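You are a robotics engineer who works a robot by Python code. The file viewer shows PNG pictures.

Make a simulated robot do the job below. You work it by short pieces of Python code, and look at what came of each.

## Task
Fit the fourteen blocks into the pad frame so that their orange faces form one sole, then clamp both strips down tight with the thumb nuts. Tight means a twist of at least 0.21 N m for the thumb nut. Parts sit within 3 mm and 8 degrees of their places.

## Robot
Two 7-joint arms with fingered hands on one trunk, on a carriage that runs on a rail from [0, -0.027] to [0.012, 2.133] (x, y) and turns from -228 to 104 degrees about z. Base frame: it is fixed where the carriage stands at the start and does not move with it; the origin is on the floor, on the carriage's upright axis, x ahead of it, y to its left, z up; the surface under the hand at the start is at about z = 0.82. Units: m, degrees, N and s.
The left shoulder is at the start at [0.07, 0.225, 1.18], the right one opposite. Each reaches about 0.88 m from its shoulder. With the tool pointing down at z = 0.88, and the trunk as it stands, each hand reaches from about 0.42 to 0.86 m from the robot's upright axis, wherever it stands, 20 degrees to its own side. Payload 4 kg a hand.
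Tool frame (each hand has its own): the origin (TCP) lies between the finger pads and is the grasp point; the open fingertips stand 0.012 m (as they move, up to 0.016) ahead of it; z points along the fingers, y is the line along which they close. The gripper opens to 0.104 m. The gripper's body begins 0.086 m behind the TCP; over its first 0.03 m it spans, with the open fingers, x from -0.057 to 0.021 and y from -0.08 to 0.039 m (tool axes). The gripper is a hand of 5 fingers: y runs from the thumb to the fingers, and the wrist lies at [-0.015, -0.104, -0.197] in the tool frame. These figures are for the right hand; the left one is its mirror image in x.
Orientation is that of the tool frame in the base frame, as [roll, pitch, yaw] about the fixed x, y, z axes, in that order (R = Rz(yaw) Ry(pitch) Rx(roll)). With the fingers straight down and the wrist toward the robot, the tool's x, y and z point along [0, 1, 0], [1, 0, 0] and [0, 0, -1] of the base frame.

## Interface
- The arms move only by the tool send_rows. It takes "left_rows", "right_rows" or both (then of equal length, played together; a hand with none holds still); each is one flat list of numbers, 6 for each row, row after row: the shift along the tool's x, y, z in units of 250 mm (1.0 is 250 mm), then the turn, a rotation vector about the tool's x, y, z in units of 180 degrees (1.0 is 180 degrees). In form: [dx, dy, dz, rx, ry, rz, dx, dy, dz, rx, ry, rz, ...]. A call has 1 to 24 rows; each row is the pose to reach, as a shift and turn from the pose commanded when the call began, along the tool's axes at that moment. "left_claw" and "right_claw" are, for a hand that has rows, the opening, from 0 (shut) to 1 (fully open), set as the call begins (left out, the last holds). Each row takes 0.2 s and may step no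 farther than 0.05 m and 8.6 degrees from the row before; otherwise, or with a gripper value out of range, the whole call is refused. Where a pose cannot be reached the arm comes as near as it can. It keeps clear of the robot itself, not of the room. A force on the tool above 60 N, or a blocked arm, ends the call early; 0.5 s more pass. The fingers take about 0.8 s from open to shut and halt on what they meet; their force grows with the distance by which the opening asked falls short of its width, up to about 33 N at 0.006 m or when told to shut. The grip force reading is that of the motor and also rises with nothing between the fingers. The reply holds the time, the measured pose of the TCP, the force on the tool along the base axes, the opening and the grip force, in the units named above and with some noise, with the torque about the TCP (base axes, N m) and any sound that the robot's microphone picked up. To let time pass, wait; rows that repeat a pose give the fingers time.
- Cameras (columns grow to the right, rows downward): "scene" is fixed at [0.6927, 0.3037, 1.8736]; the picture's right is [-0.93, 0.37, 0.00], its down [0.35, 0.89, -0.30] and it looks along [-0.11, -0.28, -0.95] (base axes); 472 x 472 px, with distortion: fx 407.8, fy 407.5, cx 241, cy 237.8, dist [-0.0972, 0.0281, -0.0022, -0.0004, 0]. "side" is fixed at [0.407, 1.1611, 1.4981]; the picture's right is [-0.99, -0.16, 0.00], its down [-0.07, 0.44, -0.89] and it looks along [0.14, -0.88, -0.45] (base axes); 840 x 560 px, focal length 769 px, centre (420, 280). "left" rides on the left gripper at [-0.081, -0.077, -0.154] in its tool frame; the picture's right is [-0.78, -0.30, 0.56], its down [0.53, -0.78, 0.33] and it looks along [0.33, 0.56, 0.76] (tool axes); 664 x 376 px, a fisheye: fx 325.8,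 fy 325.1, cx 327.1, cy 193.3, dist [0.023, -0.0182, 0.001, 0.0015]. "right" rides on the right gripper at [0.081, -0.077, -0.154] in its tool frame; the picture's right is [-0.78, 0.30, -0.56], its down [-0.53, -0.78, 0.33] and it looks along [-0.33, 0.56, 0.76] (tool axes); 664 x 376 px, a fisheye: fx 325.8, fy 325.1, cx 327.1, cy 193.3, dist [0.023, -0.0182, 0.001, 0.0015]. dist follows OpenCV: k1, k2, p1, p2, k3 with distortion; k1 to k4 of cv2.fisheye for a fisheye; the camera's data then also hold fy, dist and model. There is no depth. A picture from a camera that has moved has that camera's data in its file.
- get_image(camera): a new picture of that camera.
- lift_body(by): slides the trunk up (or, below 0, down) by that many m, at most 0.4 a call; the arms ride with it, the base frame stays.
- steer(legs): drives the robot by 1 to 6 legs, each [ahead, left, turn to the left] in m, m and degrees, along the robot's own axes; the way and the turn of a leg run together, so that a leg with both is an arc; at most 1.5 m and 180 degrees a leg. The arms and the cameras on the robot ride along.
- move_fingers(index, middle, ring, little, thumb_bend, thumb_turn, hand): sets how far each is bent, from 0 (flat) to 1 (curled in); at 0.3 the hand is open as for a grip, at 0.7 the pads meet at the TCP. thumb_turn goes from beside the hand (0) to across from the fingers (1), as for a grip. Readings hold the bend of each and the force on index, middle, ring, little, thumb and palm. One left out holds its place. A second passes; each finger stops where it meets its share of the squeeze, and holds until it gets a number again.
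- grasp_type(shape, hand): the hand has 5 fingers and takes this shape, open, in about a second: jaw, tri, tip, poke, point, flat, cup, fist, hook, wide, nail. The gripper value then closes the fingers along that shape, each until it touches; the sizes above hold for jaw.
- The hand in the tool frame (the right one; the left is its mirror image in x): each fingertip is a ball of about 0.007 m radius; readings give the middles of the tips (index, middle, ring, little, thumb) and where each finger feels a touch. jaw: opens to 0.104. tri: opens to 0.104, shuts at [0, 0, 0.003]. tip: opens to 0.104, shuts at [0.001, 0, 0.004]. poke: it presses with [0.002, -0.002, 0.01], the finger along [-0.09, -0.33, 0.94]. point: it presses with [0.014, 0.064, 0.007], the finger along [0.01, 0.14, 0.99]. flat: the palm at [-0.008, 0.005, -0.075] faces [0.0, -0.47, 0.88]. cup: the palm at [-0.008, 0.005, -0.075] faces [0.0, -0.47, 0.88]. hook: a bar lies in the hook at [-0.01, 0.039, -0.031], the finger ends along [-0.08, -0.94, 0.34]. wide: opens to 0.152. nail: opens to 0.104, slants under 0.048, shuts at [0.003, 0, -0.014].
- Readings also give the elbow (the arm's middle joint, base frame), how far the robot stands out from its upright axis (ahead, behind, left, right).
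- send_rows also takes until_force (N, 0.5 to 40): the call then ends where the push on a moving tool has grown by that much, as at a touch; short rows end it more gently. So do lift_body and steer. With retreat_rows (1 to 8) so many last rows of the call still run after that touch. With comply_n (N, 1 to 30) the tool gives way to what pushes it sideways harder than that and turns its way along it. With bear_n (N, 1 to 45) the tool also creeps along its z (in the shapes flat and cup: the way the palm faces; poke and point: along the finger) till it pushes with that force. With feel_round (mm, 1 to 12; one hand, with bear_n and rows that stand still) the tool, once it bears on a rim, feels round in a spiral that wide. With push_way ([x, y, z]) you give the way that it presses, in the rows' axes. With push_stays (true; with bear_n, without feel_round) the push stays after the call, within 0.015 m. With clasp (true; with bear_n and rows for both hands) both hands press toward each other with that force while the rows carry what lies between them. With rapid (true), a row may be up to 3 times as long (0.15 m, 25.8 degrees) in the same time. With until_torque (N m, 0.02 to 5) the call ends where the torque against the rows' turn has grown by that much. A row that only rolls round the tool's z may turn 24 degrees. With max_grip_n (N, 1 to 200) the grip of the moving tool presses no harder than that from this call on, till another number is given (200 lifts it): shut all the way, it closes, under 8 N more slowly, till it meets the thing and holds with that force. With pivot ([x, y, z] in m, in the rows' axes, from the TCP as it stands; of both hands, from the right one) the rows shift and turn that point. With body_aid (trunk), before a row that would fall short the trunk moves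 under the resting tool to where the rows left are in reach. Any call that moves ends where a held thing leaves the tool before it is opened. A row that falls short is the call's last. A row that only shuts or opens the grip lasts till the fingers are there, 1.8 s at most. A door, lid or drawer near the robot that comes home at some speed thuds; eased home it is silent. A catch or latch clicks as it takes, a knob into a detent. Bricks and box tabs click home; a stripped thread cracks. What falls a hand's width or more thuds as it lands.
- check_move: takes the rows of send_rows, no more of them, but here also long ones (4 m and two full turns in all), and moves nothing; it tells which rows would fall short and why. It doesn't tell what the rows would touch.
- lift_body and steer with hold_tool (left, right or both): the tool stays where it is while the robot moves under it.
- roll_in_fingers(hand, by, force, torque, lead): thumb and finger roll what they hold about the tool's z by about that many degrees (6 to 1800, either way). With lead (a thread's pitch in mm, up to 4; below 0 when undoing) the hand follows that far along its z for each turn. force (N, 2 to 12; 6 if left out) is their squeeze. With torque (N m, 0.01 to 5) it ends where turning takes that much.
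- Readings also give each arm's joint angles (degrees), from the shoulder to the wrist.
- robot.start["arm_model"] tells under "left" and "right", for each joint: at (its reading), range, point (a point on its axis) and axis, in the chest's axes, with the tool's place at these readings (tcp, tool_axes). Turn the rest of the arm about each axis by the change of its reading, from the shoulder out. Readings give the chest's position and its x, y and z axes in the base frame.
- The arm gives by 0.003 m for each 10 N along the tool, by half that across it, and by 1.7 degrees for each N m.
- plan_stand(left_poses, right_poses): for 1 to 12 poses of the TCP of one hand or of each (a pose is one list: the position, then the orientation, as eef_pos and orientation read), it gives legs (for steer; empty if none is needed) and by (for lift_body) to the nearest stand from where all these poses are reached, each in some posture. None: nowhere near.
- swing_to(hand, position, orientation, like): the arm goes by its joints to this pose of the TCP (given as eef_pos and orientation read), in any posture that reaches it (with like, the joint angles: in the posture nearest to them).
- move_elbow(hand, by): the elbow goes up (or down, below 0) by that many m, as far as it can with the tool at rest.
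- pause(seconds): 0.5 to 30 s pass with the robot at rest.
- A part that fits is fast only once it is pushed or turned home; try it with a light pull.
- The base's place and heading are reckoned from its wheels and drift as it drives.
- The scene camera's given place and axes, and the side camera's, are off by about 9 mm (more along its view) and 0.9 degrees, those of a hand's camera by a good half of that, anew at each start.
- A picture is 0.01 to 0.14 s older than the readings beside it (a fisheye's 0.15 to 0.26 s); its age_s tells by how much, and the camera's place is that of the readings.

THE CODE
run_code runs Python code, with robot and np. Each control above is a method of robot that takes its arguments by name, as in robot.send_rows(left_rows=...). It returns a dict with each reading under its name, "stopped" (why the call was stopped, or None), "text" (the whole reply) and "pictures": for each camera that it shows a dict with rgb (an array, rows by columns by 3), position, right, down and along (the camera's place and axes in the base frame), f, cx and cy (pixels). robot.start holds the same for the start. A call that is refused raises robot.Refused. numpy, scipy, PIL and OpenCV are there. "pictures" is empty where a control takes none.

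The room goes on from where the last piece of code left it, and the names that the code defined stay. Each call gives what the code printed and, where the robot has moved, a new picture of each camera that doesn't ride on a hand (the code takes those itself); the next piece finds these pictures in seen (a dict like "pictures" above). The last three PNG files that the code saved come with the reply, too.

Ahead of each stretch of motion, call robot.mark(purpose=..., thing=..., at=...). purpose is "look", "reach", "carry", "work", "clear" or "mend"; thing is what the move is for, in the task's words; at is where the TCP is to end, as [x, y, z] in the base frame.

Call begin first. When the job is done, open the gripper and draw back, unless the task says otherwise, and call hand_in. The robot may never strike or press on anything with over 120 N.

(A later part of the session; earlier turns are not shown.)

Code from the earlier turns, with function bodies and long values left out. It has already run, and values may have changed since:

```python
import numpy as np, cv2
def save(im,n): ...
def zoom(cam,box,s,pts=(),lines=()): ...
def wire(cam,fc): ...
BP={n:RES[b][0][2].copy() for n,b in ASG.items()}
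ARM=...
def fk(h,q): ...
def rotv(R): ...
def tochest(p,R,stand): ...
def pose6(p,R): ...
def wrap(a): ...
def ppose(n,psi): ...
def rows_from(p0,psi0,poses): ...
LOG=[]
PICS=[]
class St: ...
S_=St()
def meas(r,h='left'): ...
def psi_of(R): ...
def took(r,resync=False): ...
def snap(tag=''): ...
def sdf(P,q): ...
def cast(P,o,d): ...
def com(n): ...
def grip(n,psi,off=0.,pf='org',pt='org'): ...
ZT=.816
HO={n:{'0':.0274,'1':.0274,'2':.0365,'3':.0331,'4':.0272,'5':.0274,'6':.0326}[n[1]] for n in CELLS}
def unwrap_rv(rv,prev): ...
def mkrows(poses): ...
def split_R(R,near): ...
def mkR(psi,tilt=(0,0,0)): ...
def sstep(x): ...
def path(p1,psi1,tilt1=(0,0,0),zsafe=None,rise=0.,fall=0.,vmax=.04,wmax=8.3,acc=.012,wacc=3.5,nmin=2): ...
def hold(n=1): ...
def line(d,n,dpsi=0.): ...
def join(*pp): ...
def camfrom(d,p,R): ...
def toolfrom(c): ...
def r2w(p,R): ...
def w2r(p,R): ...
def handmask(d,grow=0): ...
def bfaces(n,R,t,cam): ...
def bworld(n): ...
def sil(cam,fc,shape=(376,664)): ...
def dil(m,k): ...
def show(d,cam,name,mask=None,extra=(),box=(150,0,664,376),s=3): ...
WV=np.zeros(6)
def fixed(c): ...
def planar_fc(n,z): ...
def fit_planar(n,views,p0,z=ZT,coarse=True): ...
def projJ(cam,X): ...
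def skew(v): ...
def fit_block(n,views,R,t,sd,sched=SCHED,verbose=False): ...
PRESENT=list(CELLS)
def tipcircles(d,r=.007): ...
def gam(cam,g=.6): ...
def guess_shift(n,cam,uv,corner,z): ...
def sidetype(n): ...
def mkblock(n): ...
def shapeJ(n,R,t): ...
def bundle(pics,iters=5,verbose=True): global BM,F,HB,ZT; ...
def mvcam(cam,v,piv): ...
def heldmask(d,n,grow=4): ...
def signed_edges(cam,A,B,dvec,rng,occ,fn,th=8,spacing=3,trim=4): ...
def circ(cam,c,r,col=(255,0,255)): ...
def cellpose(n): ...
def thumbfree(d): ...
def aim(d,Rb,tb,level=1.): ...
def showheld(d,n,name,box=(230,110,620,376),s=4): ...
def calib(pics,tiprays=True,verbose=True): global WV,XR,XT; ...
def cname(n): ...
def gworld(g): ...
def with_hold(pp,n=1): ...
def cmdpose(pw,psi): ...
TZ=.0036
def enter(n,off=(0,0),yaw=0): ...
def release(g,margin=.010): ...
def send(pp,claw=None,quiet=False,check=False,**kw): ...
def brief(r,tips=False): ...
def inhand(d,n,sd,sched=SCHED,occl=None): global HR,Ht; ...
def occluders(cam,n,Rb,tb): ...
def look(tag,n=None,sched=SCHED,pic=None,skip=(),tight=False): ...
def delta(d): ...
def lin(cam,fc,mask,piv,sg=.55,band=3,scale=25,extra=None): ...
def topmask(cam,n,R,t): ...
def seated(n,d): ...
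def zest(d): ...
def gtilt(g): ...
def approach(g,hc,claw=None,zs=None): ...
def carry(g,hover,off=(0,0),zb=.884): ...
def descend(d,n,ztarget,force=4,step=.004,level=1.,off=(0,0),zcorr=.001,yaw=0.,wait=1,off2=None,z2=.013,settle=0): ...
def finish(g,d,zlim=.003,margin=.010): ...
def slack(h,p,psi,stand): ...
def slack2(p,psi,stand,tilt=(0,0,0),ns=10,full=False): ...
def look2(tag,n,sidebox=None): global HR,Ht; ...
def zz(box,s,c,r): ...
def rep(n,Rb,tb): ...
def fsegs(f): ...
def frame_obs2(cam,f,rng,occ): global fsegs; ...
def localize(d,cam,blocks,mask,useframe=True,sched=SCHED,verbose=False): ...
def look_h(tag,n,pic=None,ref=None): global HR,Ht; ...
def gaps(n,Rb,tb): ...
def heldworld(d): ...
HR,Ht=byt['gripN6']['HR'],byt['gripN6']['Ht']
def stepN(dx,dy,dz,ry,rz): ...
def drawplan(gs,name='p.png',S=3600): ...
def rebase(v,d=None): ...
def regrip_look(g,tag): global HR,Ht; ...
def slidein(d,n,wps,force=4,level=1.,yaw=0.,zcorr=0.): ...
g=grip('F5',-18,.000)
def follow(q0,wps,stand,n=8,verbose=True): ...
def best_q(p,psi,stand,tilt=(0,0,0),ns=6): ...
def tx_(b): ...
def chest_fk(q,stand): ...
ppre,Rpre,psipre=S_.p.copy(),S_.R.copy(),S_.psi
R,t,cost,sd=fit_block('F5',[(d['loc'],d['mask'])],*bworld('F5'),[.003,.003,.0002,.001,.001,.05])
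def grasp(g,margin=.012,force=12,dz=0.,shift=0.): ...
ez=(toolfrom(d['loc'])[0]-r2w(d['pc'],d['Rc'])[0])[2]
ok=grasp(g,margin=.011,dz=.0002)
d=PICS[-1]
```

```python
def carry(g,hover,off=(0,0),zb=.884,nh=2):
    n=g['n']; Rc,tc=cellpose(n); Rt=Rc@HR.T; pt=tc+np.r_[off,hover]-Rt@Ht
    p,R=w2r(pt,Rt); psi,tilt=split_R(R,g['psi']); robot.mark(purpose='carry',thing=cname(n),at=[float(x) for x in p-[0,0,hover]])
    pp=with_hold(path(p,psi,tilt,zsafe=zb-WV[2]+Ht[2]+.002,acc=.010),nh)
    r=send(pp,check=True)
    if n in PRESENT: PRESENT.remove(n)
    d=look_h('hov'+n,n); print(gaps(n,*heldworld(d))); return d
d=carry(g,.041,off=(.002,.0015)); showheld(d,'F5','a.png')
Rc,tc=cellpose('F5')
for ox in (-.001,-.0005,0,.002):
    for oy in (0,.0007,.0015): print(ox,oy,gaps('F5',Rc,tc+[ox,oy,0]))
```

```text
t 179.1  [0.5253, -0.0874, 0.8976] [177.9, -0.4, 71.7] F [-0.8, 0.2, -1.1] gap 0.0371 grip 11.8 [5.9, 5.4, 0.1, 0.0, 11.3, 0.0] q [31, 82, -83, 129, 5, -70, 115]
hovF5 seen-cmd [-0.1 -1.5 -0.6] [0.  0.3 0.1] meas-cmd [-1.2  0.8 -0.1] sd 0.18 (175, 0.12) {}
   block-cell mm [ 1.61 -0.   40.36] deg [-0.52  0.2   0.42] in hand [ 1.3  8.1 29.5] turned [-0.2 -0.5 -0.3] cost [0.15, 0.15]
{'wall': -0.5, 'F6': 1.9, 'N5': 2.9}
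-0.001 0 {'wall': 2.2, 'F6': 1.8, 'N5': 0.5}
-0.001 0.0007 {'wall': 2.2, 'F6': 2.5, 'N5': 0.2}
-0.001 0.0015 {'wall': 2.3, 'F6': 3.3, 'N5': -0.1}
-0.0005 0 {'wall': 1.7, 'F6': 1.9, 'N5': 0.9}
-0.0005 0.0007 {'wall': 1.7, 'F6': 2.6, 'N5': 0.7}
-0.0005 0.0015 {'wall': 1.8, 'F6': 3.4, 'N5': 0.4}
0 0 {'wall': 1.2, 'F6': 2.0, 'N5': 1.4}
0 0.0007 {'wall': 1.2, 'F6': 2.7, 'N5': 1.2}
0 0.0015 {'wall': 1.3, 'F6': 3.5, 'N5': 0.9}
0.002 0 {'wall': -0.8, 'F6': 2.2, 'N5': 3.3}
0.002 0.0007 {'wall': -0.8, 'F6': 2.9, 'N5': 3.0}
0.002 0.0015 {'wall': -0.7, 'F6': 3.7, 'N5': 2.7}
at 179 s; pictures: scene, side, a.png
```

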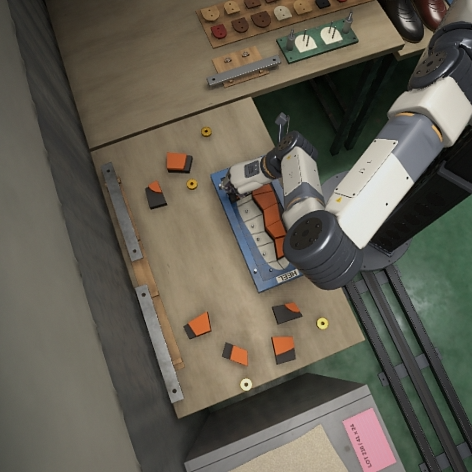

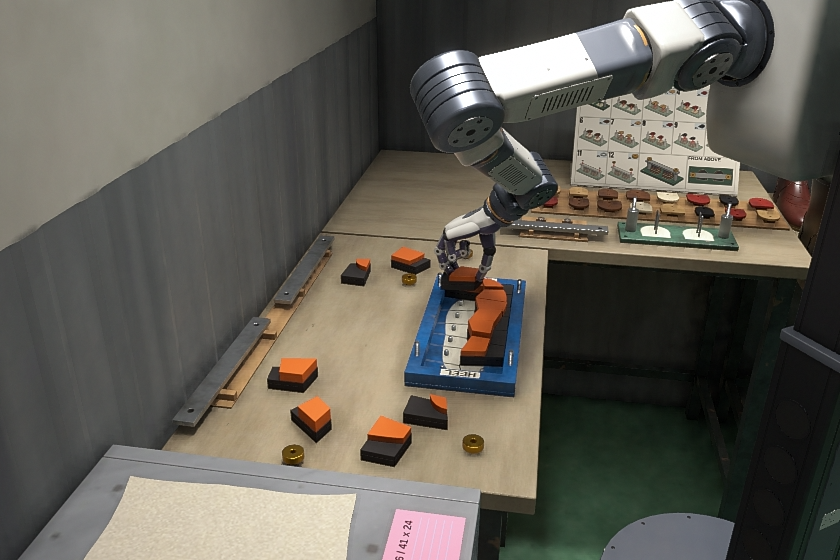

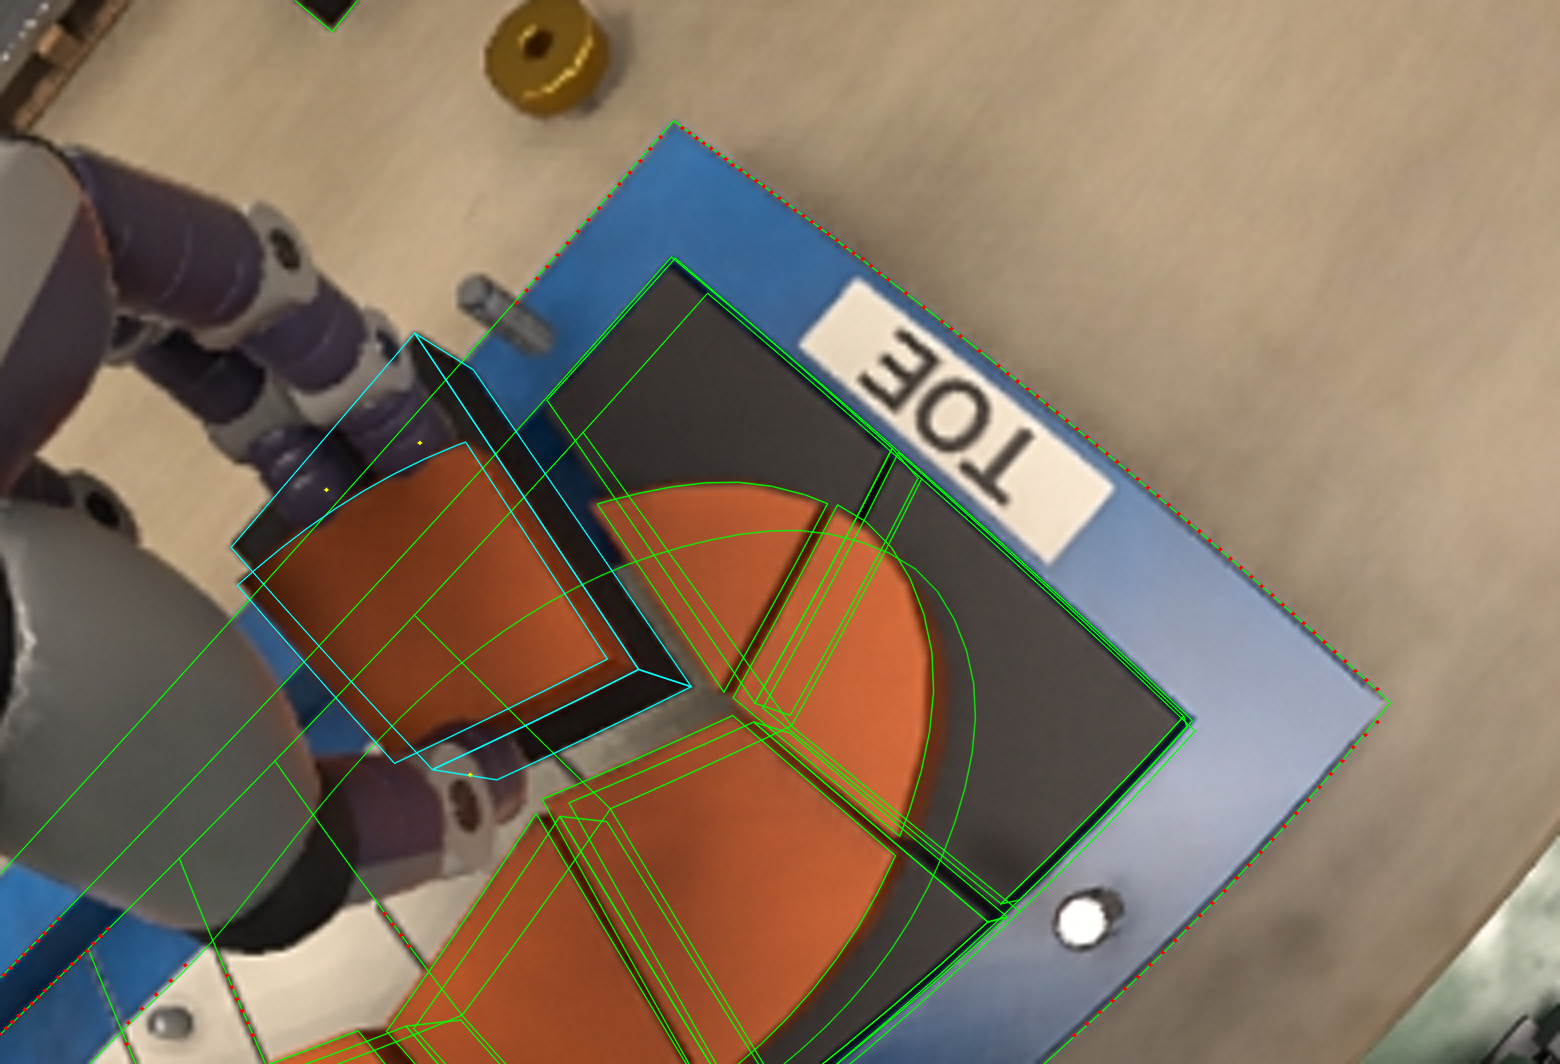

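```python
r=slidein(d,'F5',[(1.6,.8,37),(1.6,.8,32.5),(1.3,.8,28),(.1,.6,24.5),(-.6,.4,22),(-.6,.3,19),(-.5,.2,16),(-.3,.1,13),(-.2,.1,11.3),(-.2,.1,11.3)])
d=look_h('lowF5','F5'); print(gaps('F5',*heldworld(d))); showheld(d,'F5','a.png')
```

```text
t 181.4  [0.5232, -0.0887, 0.8688] [177.9, -0.7, 71.2] F [-0.6, 0.6, 3.1] gap 0.0371 grip 12.0 [5.6, 5.8, 0.1, 0.0, 14.8, 0.0] q [29, 78, -84, 125, 2, -69, 116]
lowF5 seen-cmd [-0.4 -2.3 -0.5] [-0.1  0.4  0.1] meas-cmd [-1.4 -0.4  0.2] sd 0.17 (170, 0.08) {}
   block-cell mm [-0.11 -0.52 11.24] deg [-0.09 -0.24  0.04] in hand [ 1.8  8.4 29.7] turned [-0.4  0.1 -0.1] cost [0.16, 0.16]
{'wall': 1.3, 'F6': 1.4, 'N5': 1.5}
at 181 s; pictures: scene, side, a.png
```

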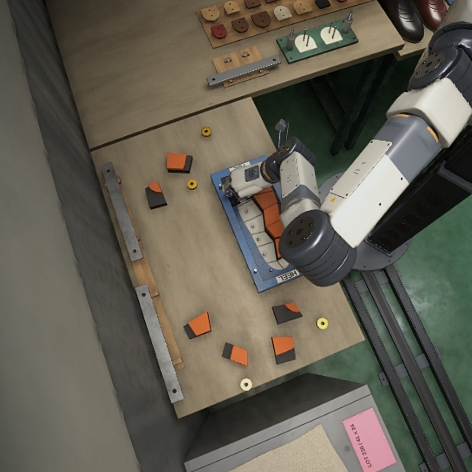

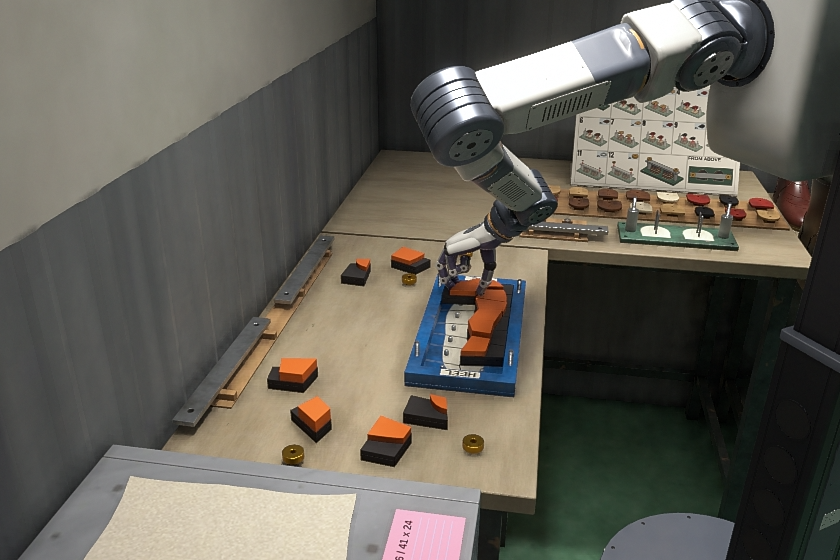

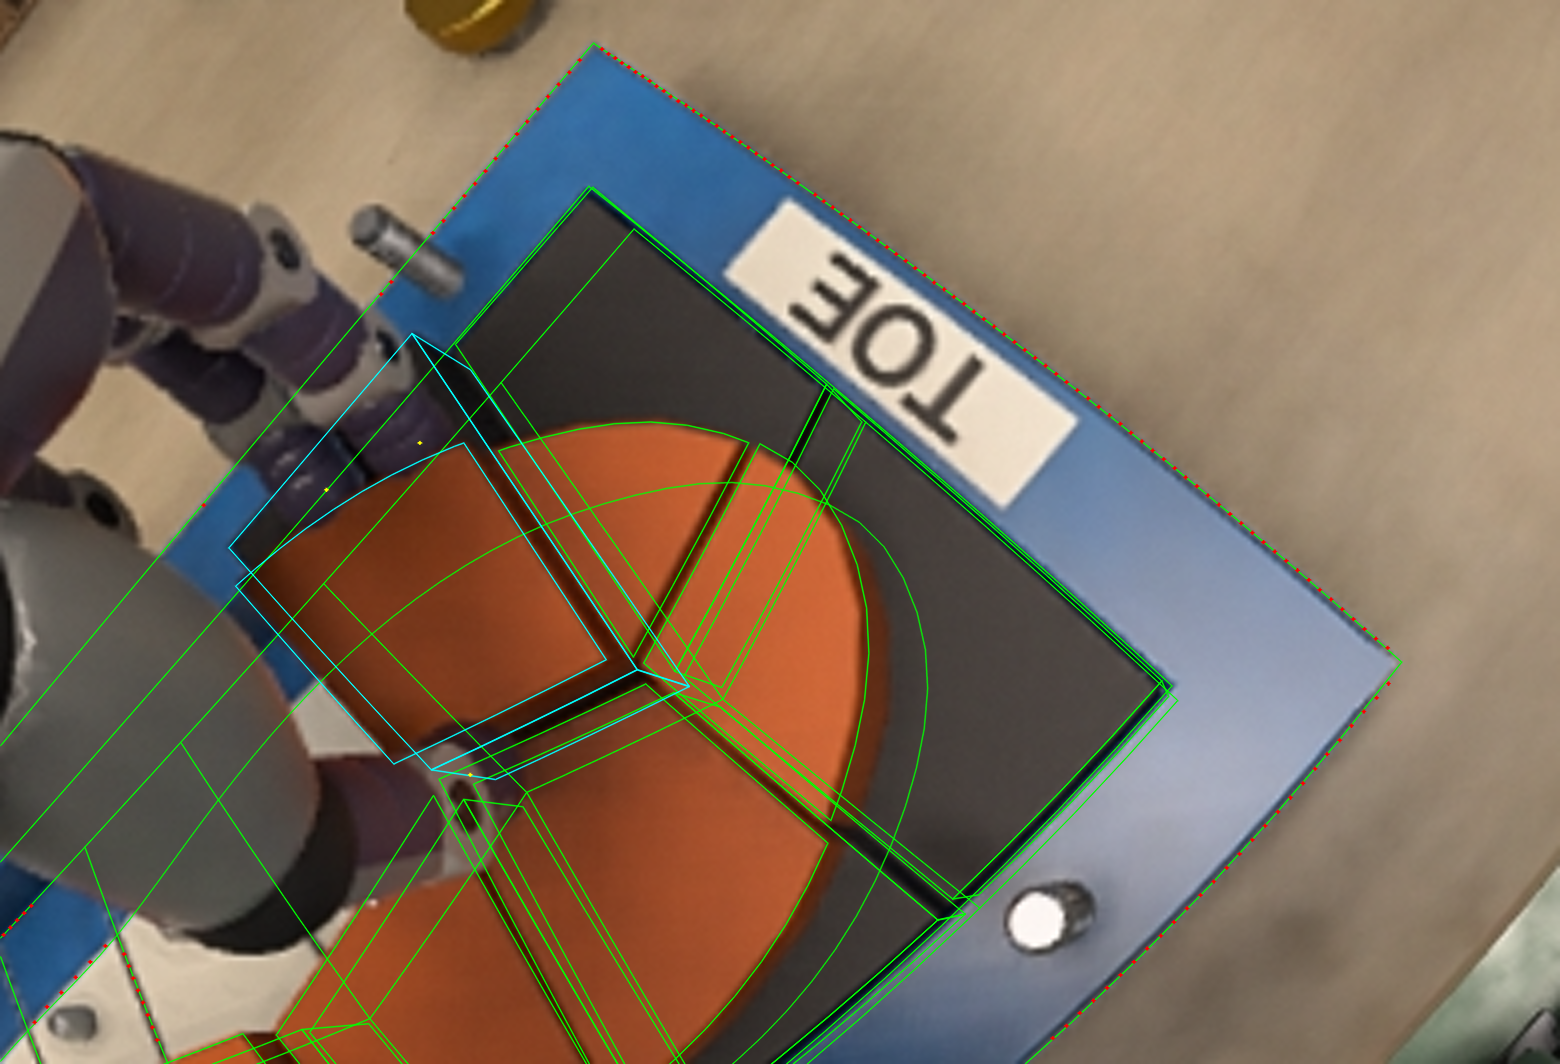

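```python
def release(g,margin=.010,up=0.):
    n=g['n']; robot.mark(purpose='clear',thing=cname(n),at=[float(x) for x in S_.p+[0,0,.04]])
    r=send(line([0,0,up],1),claw=(g['wmax']+margin)/.104); enter(n)
    d=look('rel'+n); e=seated(n,d); return d,e
def sideview(n,name='c.png'):
    cs=fixed('side'); uv=cs.proj(cellpose(n)[1]+[0,0,.02]); save(zoom(cs,(uv[0]-80,uv[1]-70,uv[0]+80,uv[1]+50),6,lines=wire(cs,bfaces(n,*bworld(n),cs))),name)
d2,e=release(g,.008,.001); show(d2,d2['loc'],'a.png',box=(230,110,620,376),s=4); sideview('F5')
```

```text
t 182.1  [0.5234, -0.0887, 0.869] [178.0, -1.0, 71.3] F [0.1, 0.3, 0.6] gap 0.0452 grip 0.0 [0.0, 0.0, 0.0, 0.0, 0.8, 0.0] q [29, 78, -83, 125, 2, -69, 116]
relF5 seen-cmd [-0.2 -2.7 -1.6] [-0.   0.4  0.1] meas-cmd [-1.2 -0.4 -0.6] sd 0.18 (173, 0.09) {}
   seated? F5 flat: [-0.2 -0.5  0. ] 0.2 0.26  on the pin: [ 0.4 -0.6  9. ] 0.29
at 182 s; pictures: scene, side, a.png, c.png
```

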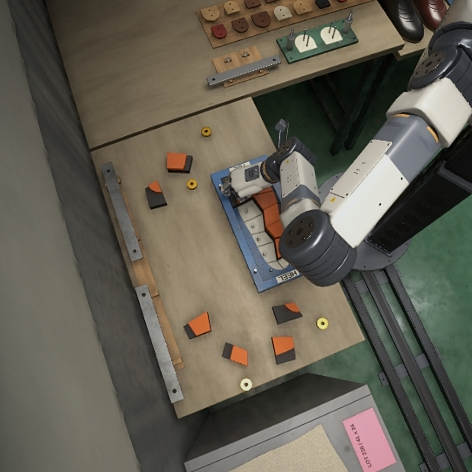

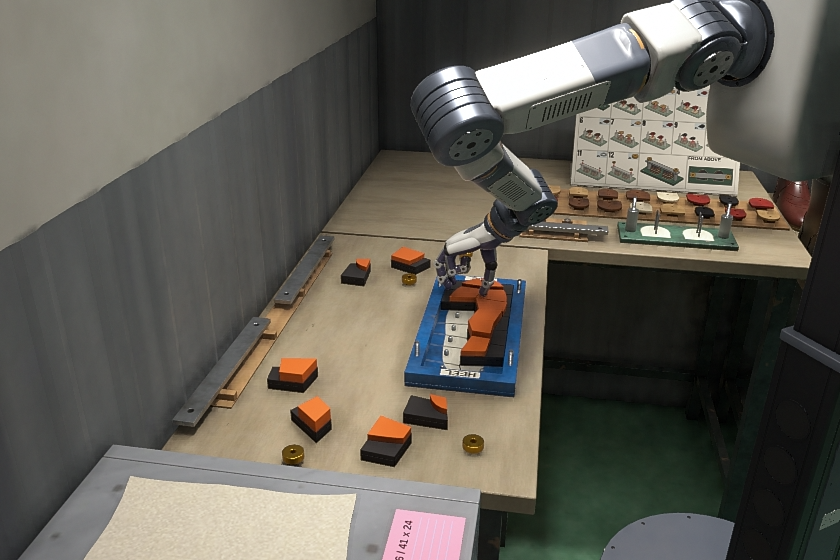

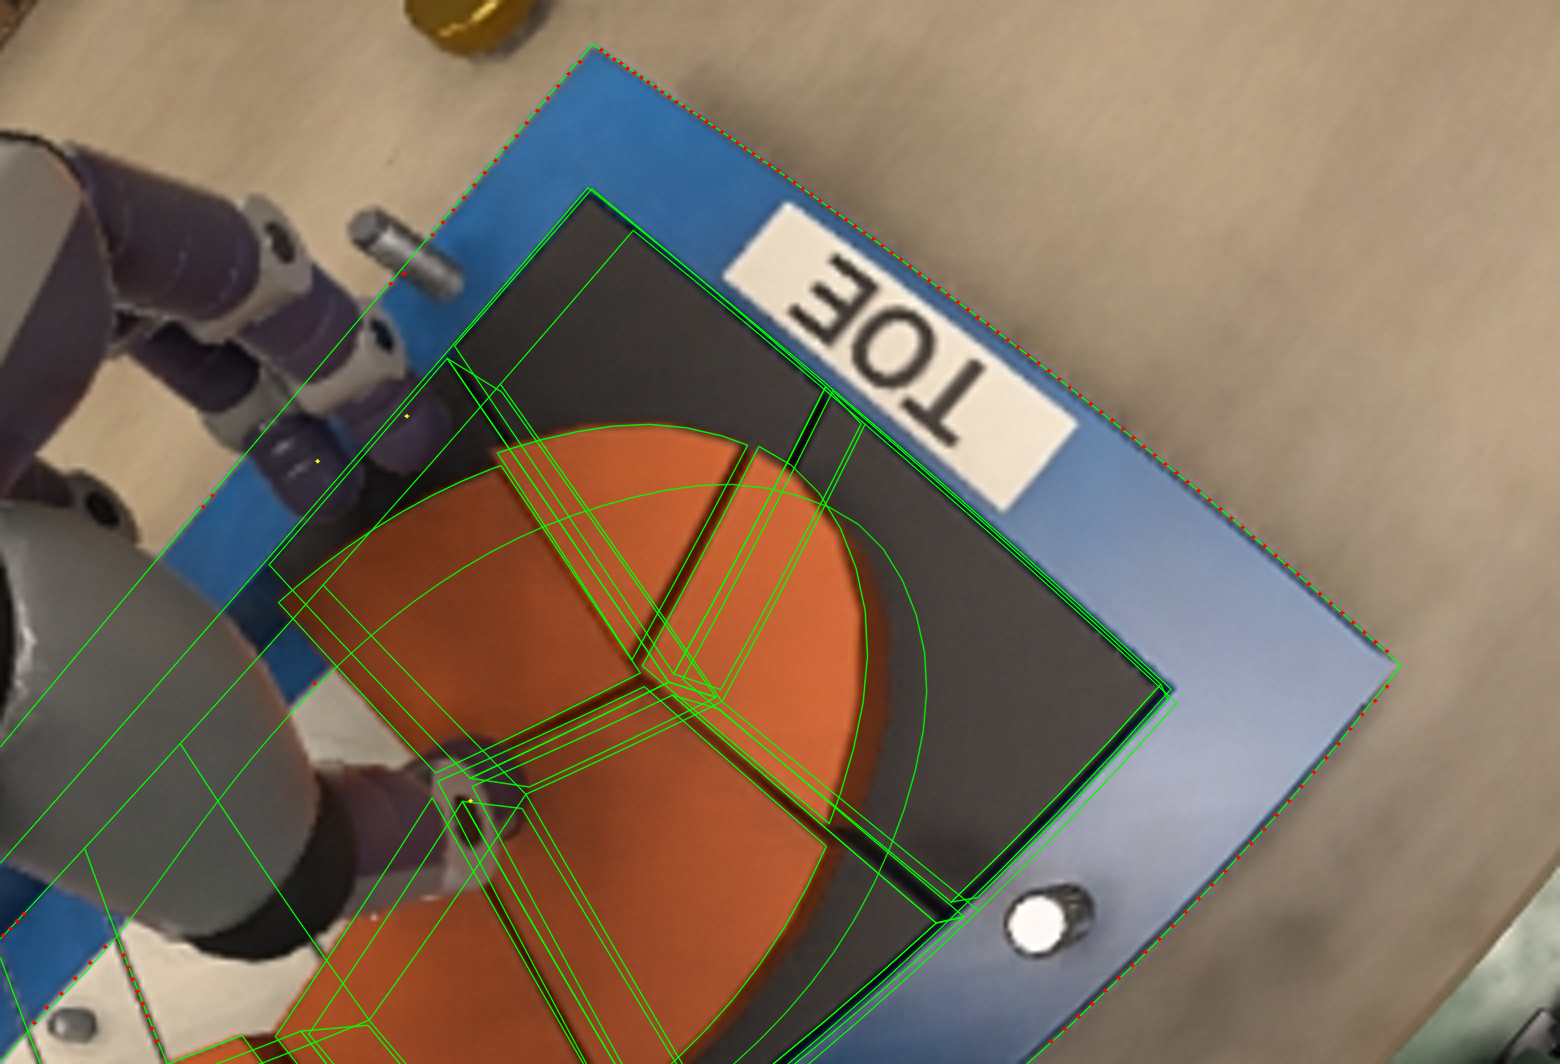

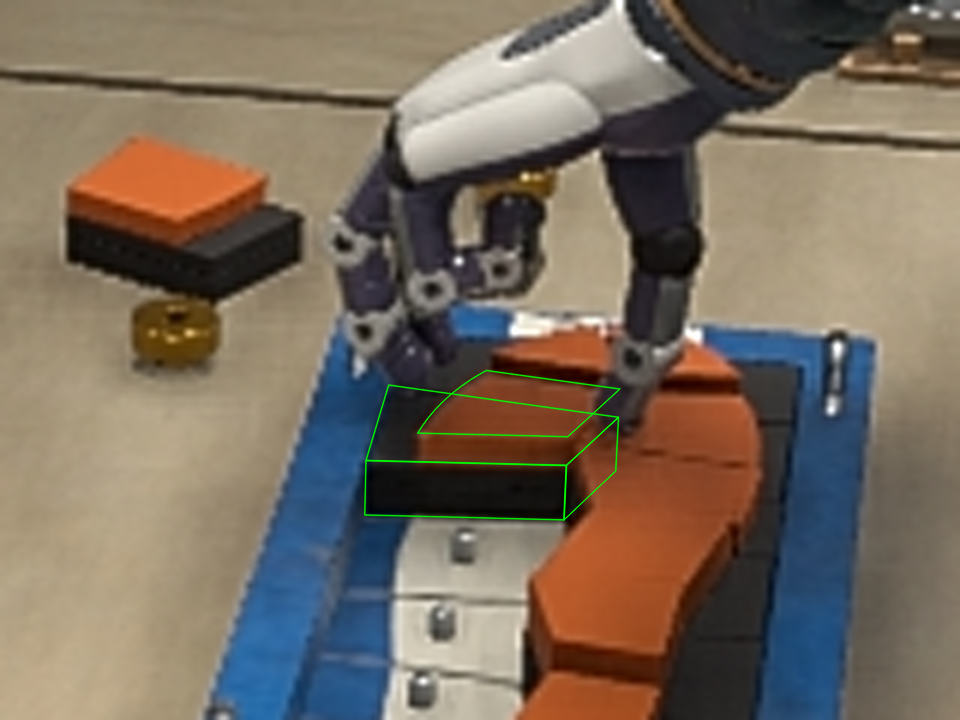

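```python
def ik_el(p,psi,stand,dz,q0,tilt=(0,0,0)):
    "IK with the elbow dz above the shoulder"
    pc,Rc=tochest(p,mkR(psi,tilt),stand); q=np.array(q0,float); z0=ARM['left']['pt'][1][2]
    for it in range(25):
        x,Rx,P,A=fk('left',q); e=np.r_[pc-x,.25*rotv(Rc@Rx.T),z0+dz-P[3][2]]
        Je=np.r_[np.cross(A[:3],P[3]-P[:3])[:,2],np.zeros(4)]; J=np.r_[np.cross(A,x-P).T,.25*A.T,Je[None]]
        dq=J.T@np.linalg.solve(J@J.T+1e-5*np.eye(7),e); q=q+dq/max(1,np.abs(dq).max()/.3)
        if np.abs(e).max()<1e-5: break
    return q,np.abs(e).max()
# how the robot has chosen its elbow so far
for r_ in LOG[-45::2]:
    if 'left_elbow' in r_: print(np.round(r_['left_eef_pos'],2),round(psi_of(meas(r_)[1])),np.round(r_['left_joint angles']),'elbow-chest',round(r_['left_elbow'][2]-r_['chest position'][2],3),round(r_['chest position'][2],3))
print(ARM['left']['pt'].round(3))
for cz in (1.326,1.256,1.2):
  for xy in ((.659,-.246),(.62,-.17),(.58,-.1),(.535,-.04)):
    out=[]
    for dz in (-.06,-.02,.02,.06):
        q=np.radians([40,70,-80,100,20,-65,110]); m=99; 
        for ps in np.arange(-26,-175,-8.):
            q,e=ik_el(np.r_[xy,.915],ps,(-.025,-55,cz),dz,q); m=min(m,abs(np.degrees(q[5])))
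        out.append('%2.0f q5 %4.0f%s'%(m,np.degrees(q[4]),'!' if e>1e-3 else ' '))
    print(cz,xy,' | '.join(out))
```

```text
[ 0.77 -0.1   0.84] 80 [ 57.  54. -71.  55.  56. -97. 137.] elbow-chest -0.111 1.256
[ 0.53 -0.13  0.88] -92 [ 40.  92. -75. 118.  79. -23. -12.] elbow-chest -0.003 1.255
[ 0.52 -0.13  0.86] -92 [ 38.  90. -76. 118.  70. -22.  -4.] elbow-chest -0.012 1.255
[ 0.52 -0.13  0.86] -91 [ 38.  90. -76. 118.  70. -22.  -3.] elbow-chest -0.013 1.255
[ 0.48 -0.24  0.84] 155 [  55.   47.  -74.   79.  101.  -95. -121.] elbow-chest -0.135 1.257
[ 0.47 -0.13  0.87] -86 [ 35.  92. -77. 128.  39. -23.  32.] elbow-chest -0.004 1.257
[ 0.48 -0.13  0.86] -85 [ 34.  91. -78. 127.  34. -23.  36.] elbow-chest -0.013 1.257
[ 0.47 -0.13  0.86] -86 [ 33.  91. -77. 124.  50. -17.  23.] elbow-chest -0.008 1.257
[ 0.66 -0.1   0.87] -6 [ 44.  84. -78. 114.  25. -66. 105.] elbow-chest -0.034 1.257
[ 0.66 -0.1   0.85] -6 [ 42.  81. -79. 111.  22. -64. 107.] elbow-chest -0.049 1.257
[ 0.47 -0.09  0.9 ] 174 [  45.   78.  -68.  105.  115.  -83. -113.] elbow-chest -0.058 1.256
[ 0.47 -0.09  0.85] 174 [  42.   74.  -70.  100.  112.  -82. -115.] elbow-chest -0.074 1.256
[ 0.72 -0.37  0.87] 30 [ 62.  22. -60.  41.  19. -90. 102.] elbow-chest -0.14 1.256
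[ 0.72 -0.37  0.85] 30 [ 61.  20. -60.  36.  18. -86. 102.] elbow-chest -0.147 1.256
[ 0.72 -0.37  0.85] 30 [ 61.  20. -60.  36.  18. -86. 102.] elbow-chest -0.146 1.256
[ 0.72 -0.37  0.85] 30 [ 61.  20. -60.  36.  18. -86. 102.] elbow-chest -0.146 1.256
[ 0.48 -0.05  0.9 ] -177 [  37.   87.  -66.  109.  120.  -74. -114.] elbow-chest -0.021 1.257
[ 0.47 -0.05  0.86] -176 [  34.   84.  -68.  105.  118.  -71. -116.] elbow-chest -0.039 1.257
[0.66 0.   0.87] -18 [-48. 129. -32. 117. 164.  40.  -5.] elbow-chest 0.125 1.256
[0.66 0.   0.92] -18 [ 31.  98. -81. 114.  11. -38. 110.] elbow-chest 0.022 1.325
[0.65 0.   0.85] -18 [ 28.  89. -85. 105.   0. -38. 120.] elbow-chest -0.021 1.325
[ 0.53 -0.09  0.9 ] -18 [ 31.  82. -83. 129.   5. -70. 115.] elbow-chest -0.053 1.327
[ 0.52 -0.09  0.87] -19 [ 29.  78. -83. 125.   2. -69. 116.] elbow-chest -0.074 1.327
[[0.07  0.155 0.   ]
 [0.07  0.225 0.   ]
 [0.149 0.288 0.008]
 [0.345 0.422 0.036]
 [0.395 0.341 0.079]
 [0.463 0.152 0.163]
 [0.496 0.152 0.119]]
1.326 (0.659, -0.246) 25 q5  170  | 16 q5  198! |  5 q5  212! |  8 q5 -164!
1.326 (0.62, -0.17) 25 q5  130  | 17 q5  148  |  7 q5  175  |  7 q5 -172!
1.326 (0.58, -0.1) 26 q5  122  | 17 q5  134  |  7 q5  149  |  5 q5 -183 
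1.326 (0.535, -0.04) 26 q5  115  | 17 q5  124  |  8 q5  136  |  5 q5 -205 
1.256 (0.659, -0.246) 38 q5  124  | 30 q5  148  | 22 q5  186  | 13 q5  197!
1.256 (0.62, -0.17) 39 q5  120  | 31 q5  131  | 23 q5  145  | 14 q5  164 
1.256 (0.58, -0.1) 39 q5  116  | 31 q5  125  | 23 q5  135  | 14 q5  147 
1.256 (0.535, -0.04) 39 q5  113  | 32 q5  120  | 23 q5  127  | 14 q5  137 
1.2 (0.659, -0.246) 49 q5  113  | 41 q5  131  | 33 q5  150  | 25 q5  180 
1.2 (0.62, -0.17) 49 q5  116  | 41 q5  126  | 34 q5  136  | 25 q5  149 
1.2 (0.58, -0.1) 49 q5  116  | 41 q5  123  | 34 q5  130  | 26 q5  139 
1.2 (0.535, -0.04) 49 q5  115  | 42 q5  120  | 34 q5  126  | 26 q5  133
at 182 s; pictures: none, as the robot has not moved
```

```python
def resync(r,near=None):
    pm,Rm=meas(r); S_.p=pm-S_.off; S_.R=Rm; near=S_.psi if near is None else near; S_.psi=near+wrap(psi_of(Rm)-near)
def prelook(g,tag=None):
    n=g['n']; d=look(tag or 'pre'+n,skip=[n]); m=d['mask']
    R,t,cost,sd=fit_block(n,[(d['loc'],m)],*bworld(n),[.003,.003,.0002,.001,.001,.05]); yaw=np.arctan2(R[1,0],R[0,0])
    print('   block moved mm',((t[:2]-BP[n][:2])*1000).round(1),'deg %.1f'%wrap(np.degrees(yaw-BP[n][2])),cost)
    ok=bool(cost) and cost[0]<.4 and np.linalg.norm(t[:2]-BP[n][:2])<.003
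    if ok: BP[n][:3]=[t[0],t[1],BP[n][2]+np.radians(wrap(np.degrees(yaw-BP[n][2])))]
    return ok
g=grip('F4',-174,.001,'org','base'); g['tx']=-5.8; g['near']=-26; g['hc']=.0193; print(g['ang'],g['w'],g['wmax'])
xy,a=gworld(g); robot.mark(purpose='reach',thing=cname('F4'),at=[float(xy[0]),float(xy[1]),.842])
p,psi=cmdpose(np.r_[xy,ZT+HO['F4']+.0115+.014],a)
r=send(path(p+[0,0,.07],psi,gtilt(g),rise=.03),claw=(g['wmax']+.02)/.104,check=True)
r=took(robot.lift_body(by=-.07)); brief(r); S_.p=S_.p-[0,0,.07]; print('meas-cmd',((meas(r)[0]-S_.p)*1000).round(1),r['chest position'])
ok=prelook(g); d=PICS[-1]; show(d,d['loc'],'a.png',s=3)
```

```text
[6, 6, -6] 0.06574999999999799 0.06764999999999803
t 184.8  [0.6586, -0.2485, 0.9418] [174.3, -0.1, 64.3] F [0.0, 0.1, 0.0] gap 0.0873 grip 0.1 [0.0, 0.1, 0.1, 0.1, 0.1, 0.0] q [49, 66, -74, 102, 25, -61, 84]
t 186.2  [0.6583, -0.2486, 0.873] [174.3, 0.0, 64.3] F [0.0, 0.7, -0.7] gap 0.0873 grip 0.1 [0.0, 0.0, 0.1, 0.1, 0.0, 0.0] q [50, 66, -75, 102, 24, -61, 85]
meas-cmd [0.8 0.8 1.2] [-0.0014, -0.0247, 1.2586]
preF4 seen-cmd [0.  0.  0.1] [0.  0.1 0.1] meas-cmd [0.8 0.8 1.2] sd 2.0 None {}
   block moved mm [-2.6  1.3] deg 0.4 [0.13]
at 186 s; pictures: scene, side, a.png
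```

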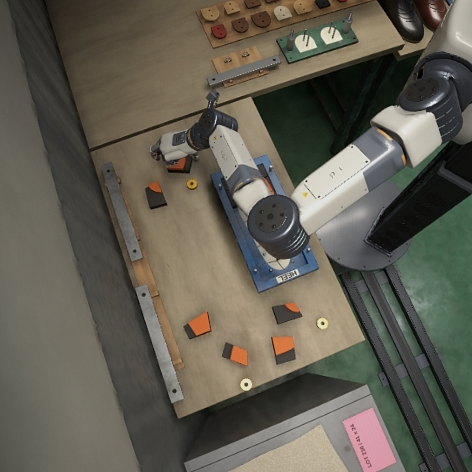

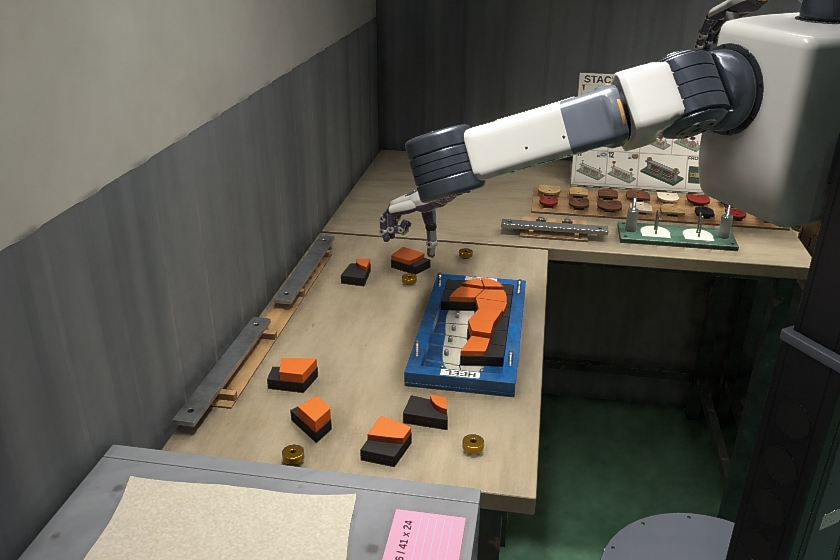

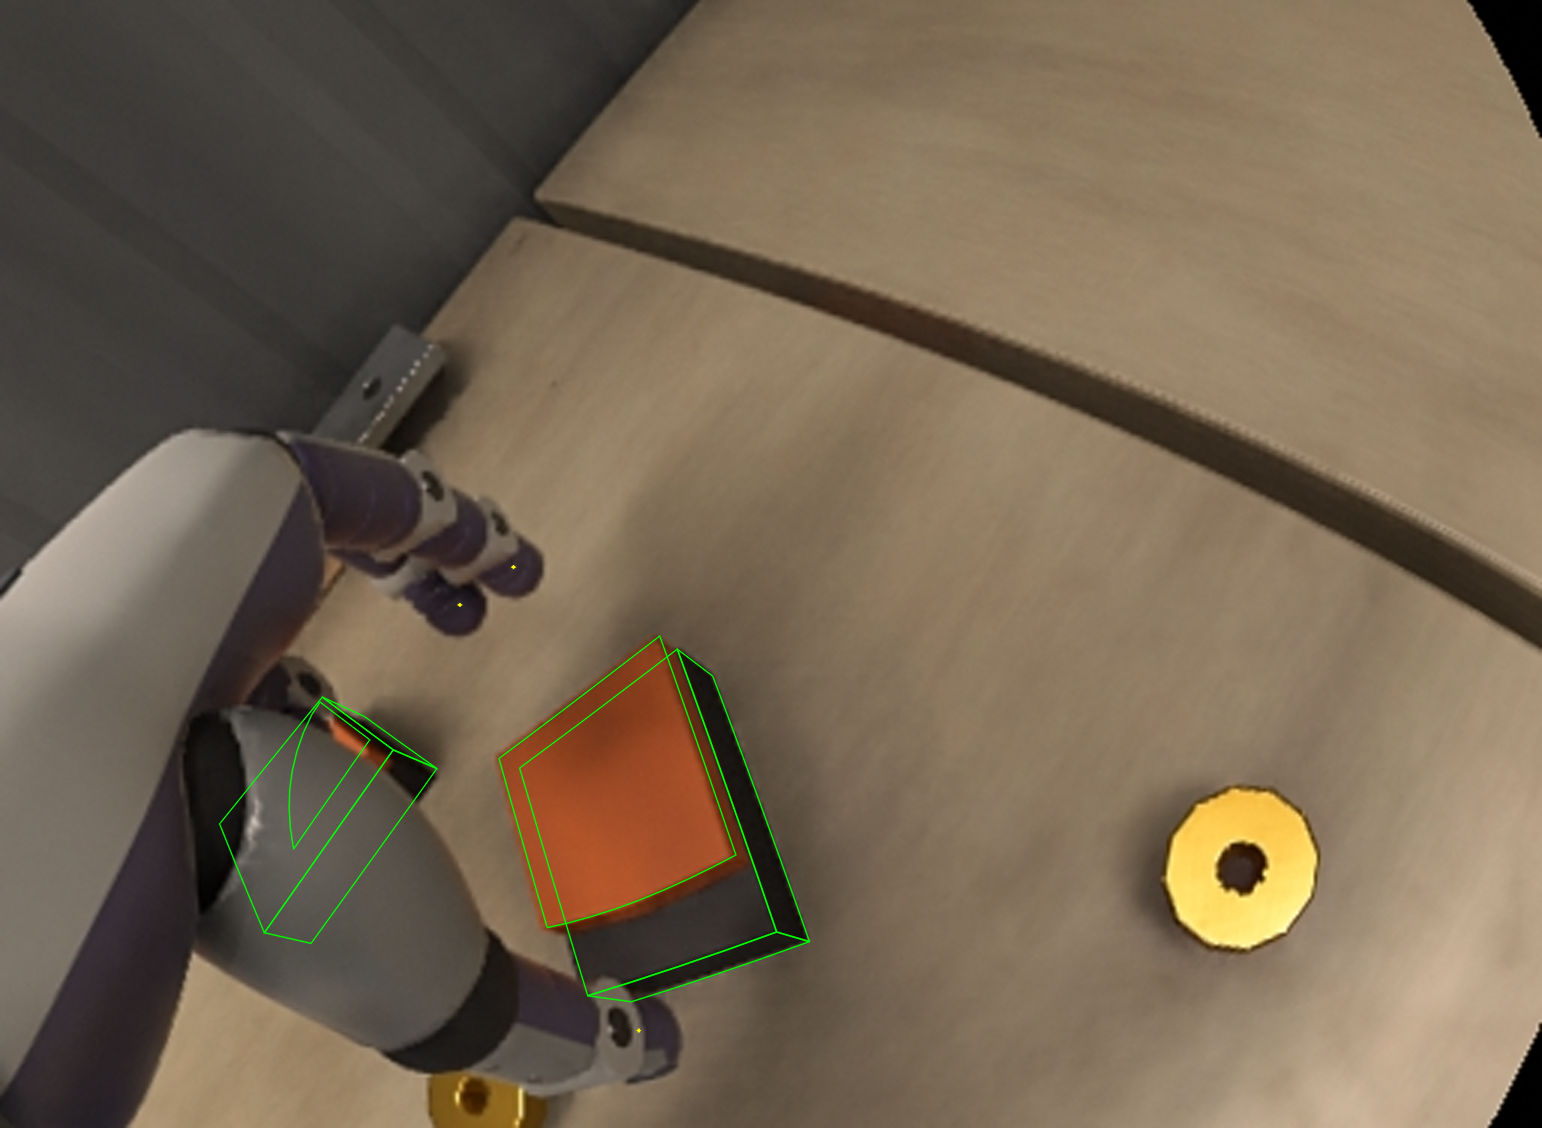

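```python
ok=grasp(g,margin=.012,dz=-.0003); print(ok)
d=PICS[-1]; showheld(d,'F4','a.png')
```

```text
t 188.1  [0.6556, -0.2479, 0.8417] [174.3, 0.0, 64.2] F [0.7, 0.3, -0.2] gap 0.0789 grip 0.0 [0.0, 0.0, 0.0, 0.0, 0.0, 0.0] q [47, 64, -76, 99, 21, -59, 88]
t 189.9  [0.6557, -0.2475, 0.8418] [174.4, 0.0, 64.3] F [-0.5, -0.3, -0.2] gap 0.0597 grip 11.4 [5.7, 6.0, 0.0, 0.0, 11.9, 0.1] q [47, 64, -76, 99, 21, -59, 88]
gripF4 seen-cmd [ 0.   0.  -1.1] [ 0.1  0.2 -0.3] meas-cmd [ 1.2  0.4 -0. ] sd 2.0 None {}
   gripped: shift [-1.1 -0.2  0.2] [-1.2 -0.1 -0.8] [0.07] in hand [-0.9 -2.6 21.1]
   balls [[-39.9, 3.7, 20.3], [-35.5, -13.7, 20.7], [36.8, 3.2, 15.6]] touch [[-34.1, 4.7, 20.0], [-31.9, -11.5, 20.3], None, None, [31.9, 4.1, 14.3]]
   w 0.0657 ball-touch z [-0.2, 0.0, 1.7]
True
at 190 s; pictures: scene, side, a.png
```

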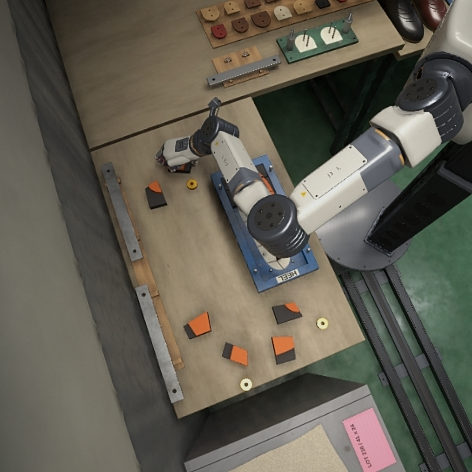

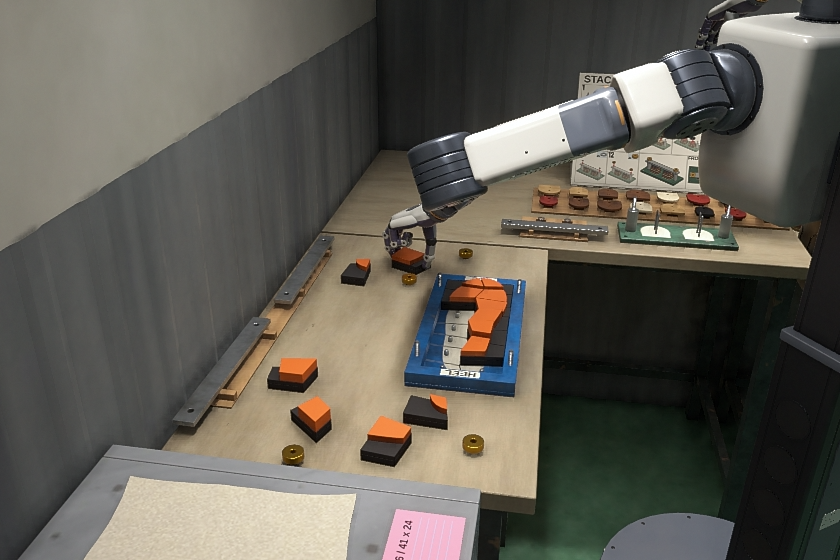

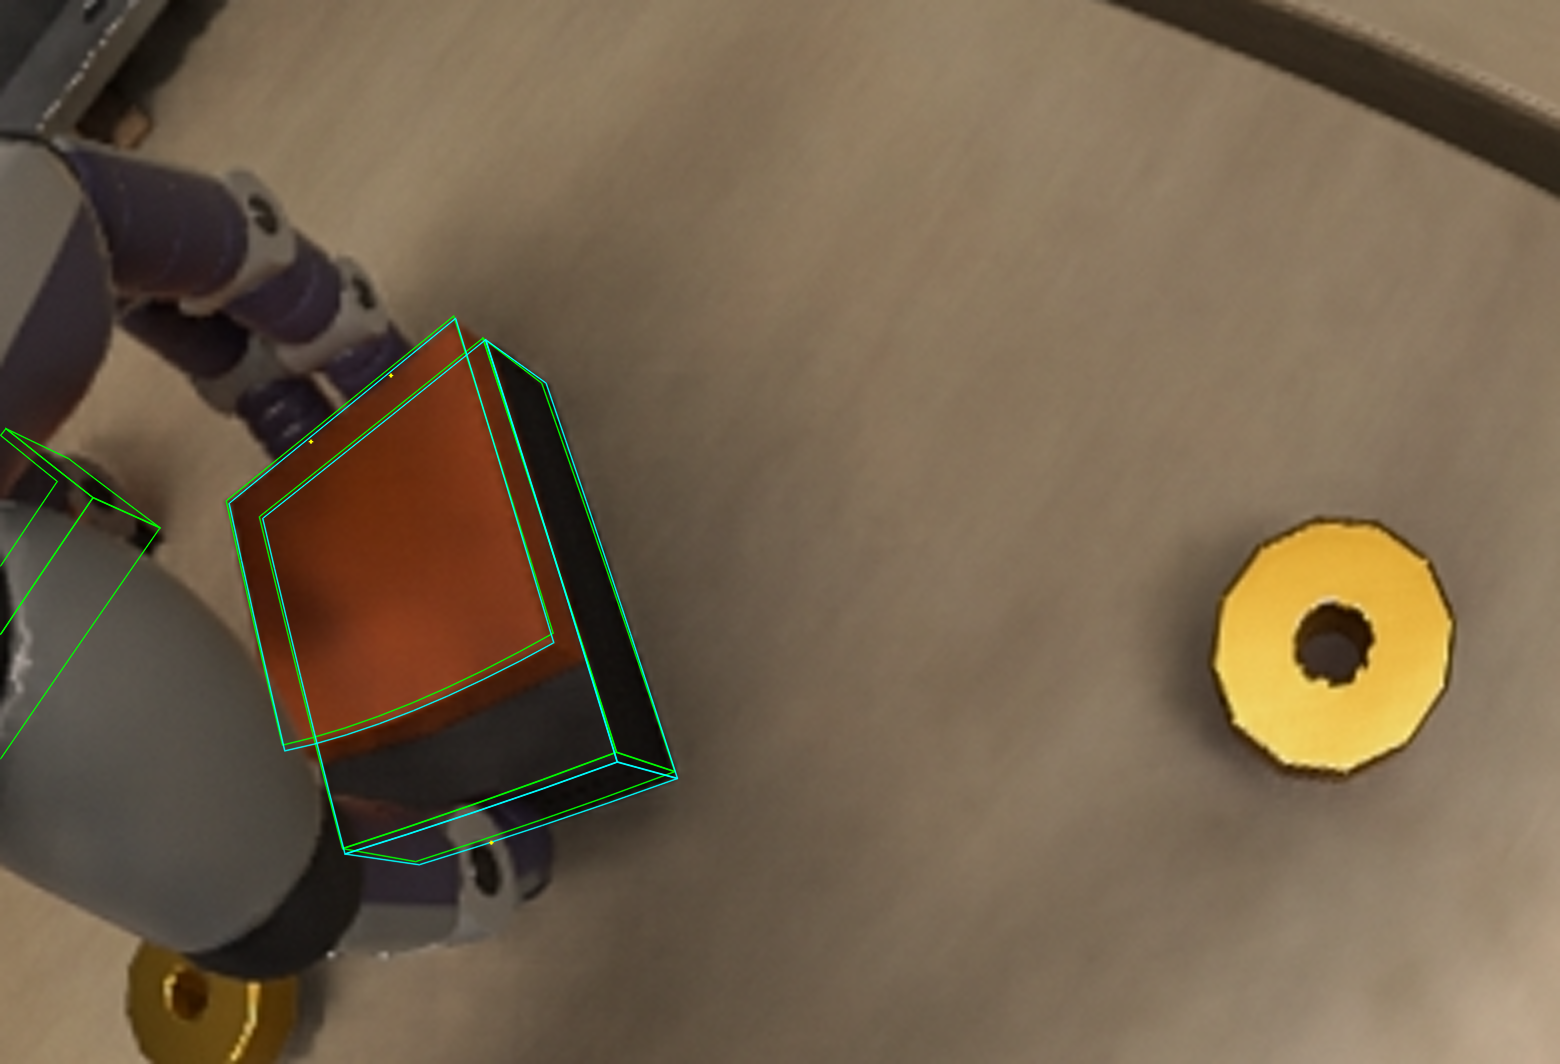

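```python
d=carry(g,.038,off=(.0018,.0015)); showheld(d,'F4','a.png')
Rc,tc=cellpose('F4')
for ox in (-.001,-.0005,0,.002):
    for oy in (0,.0007,.0015): print(ox,oy,gaps('F4',Rc,tc+[ox,oy,0]))
```

```text
t 195.7  [0.5359, -0.0427, 0.8868] [175.1, -1.1, -83.5] F [0.6, -0.5, -0.5] gap 0.0595 grip 11.4 [6.1, 5.2, 0.0, 0.1, 11.2, 0.0] q [47, 85, -76, 94, 124, -80, -122]
hovF4 seen-cmd [ 0.3 -1.2  0.3] [ 0.1 -0.   0. ] meas-cmd [0.4 1.  0. ] sd 0.17 (542, 0.14) {}
   block-cell mm [ 2.42  0.01 38.17] deg [-1.17 -0.12  0.61] in hand [-0.5 -2.9 21.2] turned [-0.1  1.3 -0.5] cost [0.17, 0.17]
{'wall': -1.6, 'N4': 4.3, 'F5': 1.5}
-0.001 0 {'wall': 2.0, 'N4': 0.7, 'F5': 2.0}
-0.001 0.0007 {'wall': 2.0, 'N4': 0.9, 'F5': 2.7}
-0.001 0.0015 {'wall': 2.0, 'N4': 1.1, 'F5': 3.5}
-0.0005 0 {'wall': 1.5, 'N4': 1.2, 'F5': 2.0}
-0.0005 0.0007 {'wall': 1.5, 'N4': 1.4, 'F5': 2.6}
-0.0005 0.0015 {'wall': 1.5, 'N4': 1.6, 'F5': 3.4}
0 0 {'wall': 1.0, 'N4': 1.7, 'F5': 1.9}
0 0.0007 {'wall': 1.0, 'N4': 1.9, 'F5': 2.6}
0 0.0015 {'wall': 1.0, 'N4': 2.1, 'F5': 3.4}
0.002 0 {'wall': -1.0, 'N4': 3.7, 'F5': 1.6}
0.002 0.0007 {'wall': -1.0, 'N4': 3.8, 'F5': 2.3}
0.002 0.0015 {'wall': -1.0, 'N4': 4.0, 'F5': 3.1}
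at 196 s; pictures: scene, side, a.png
```

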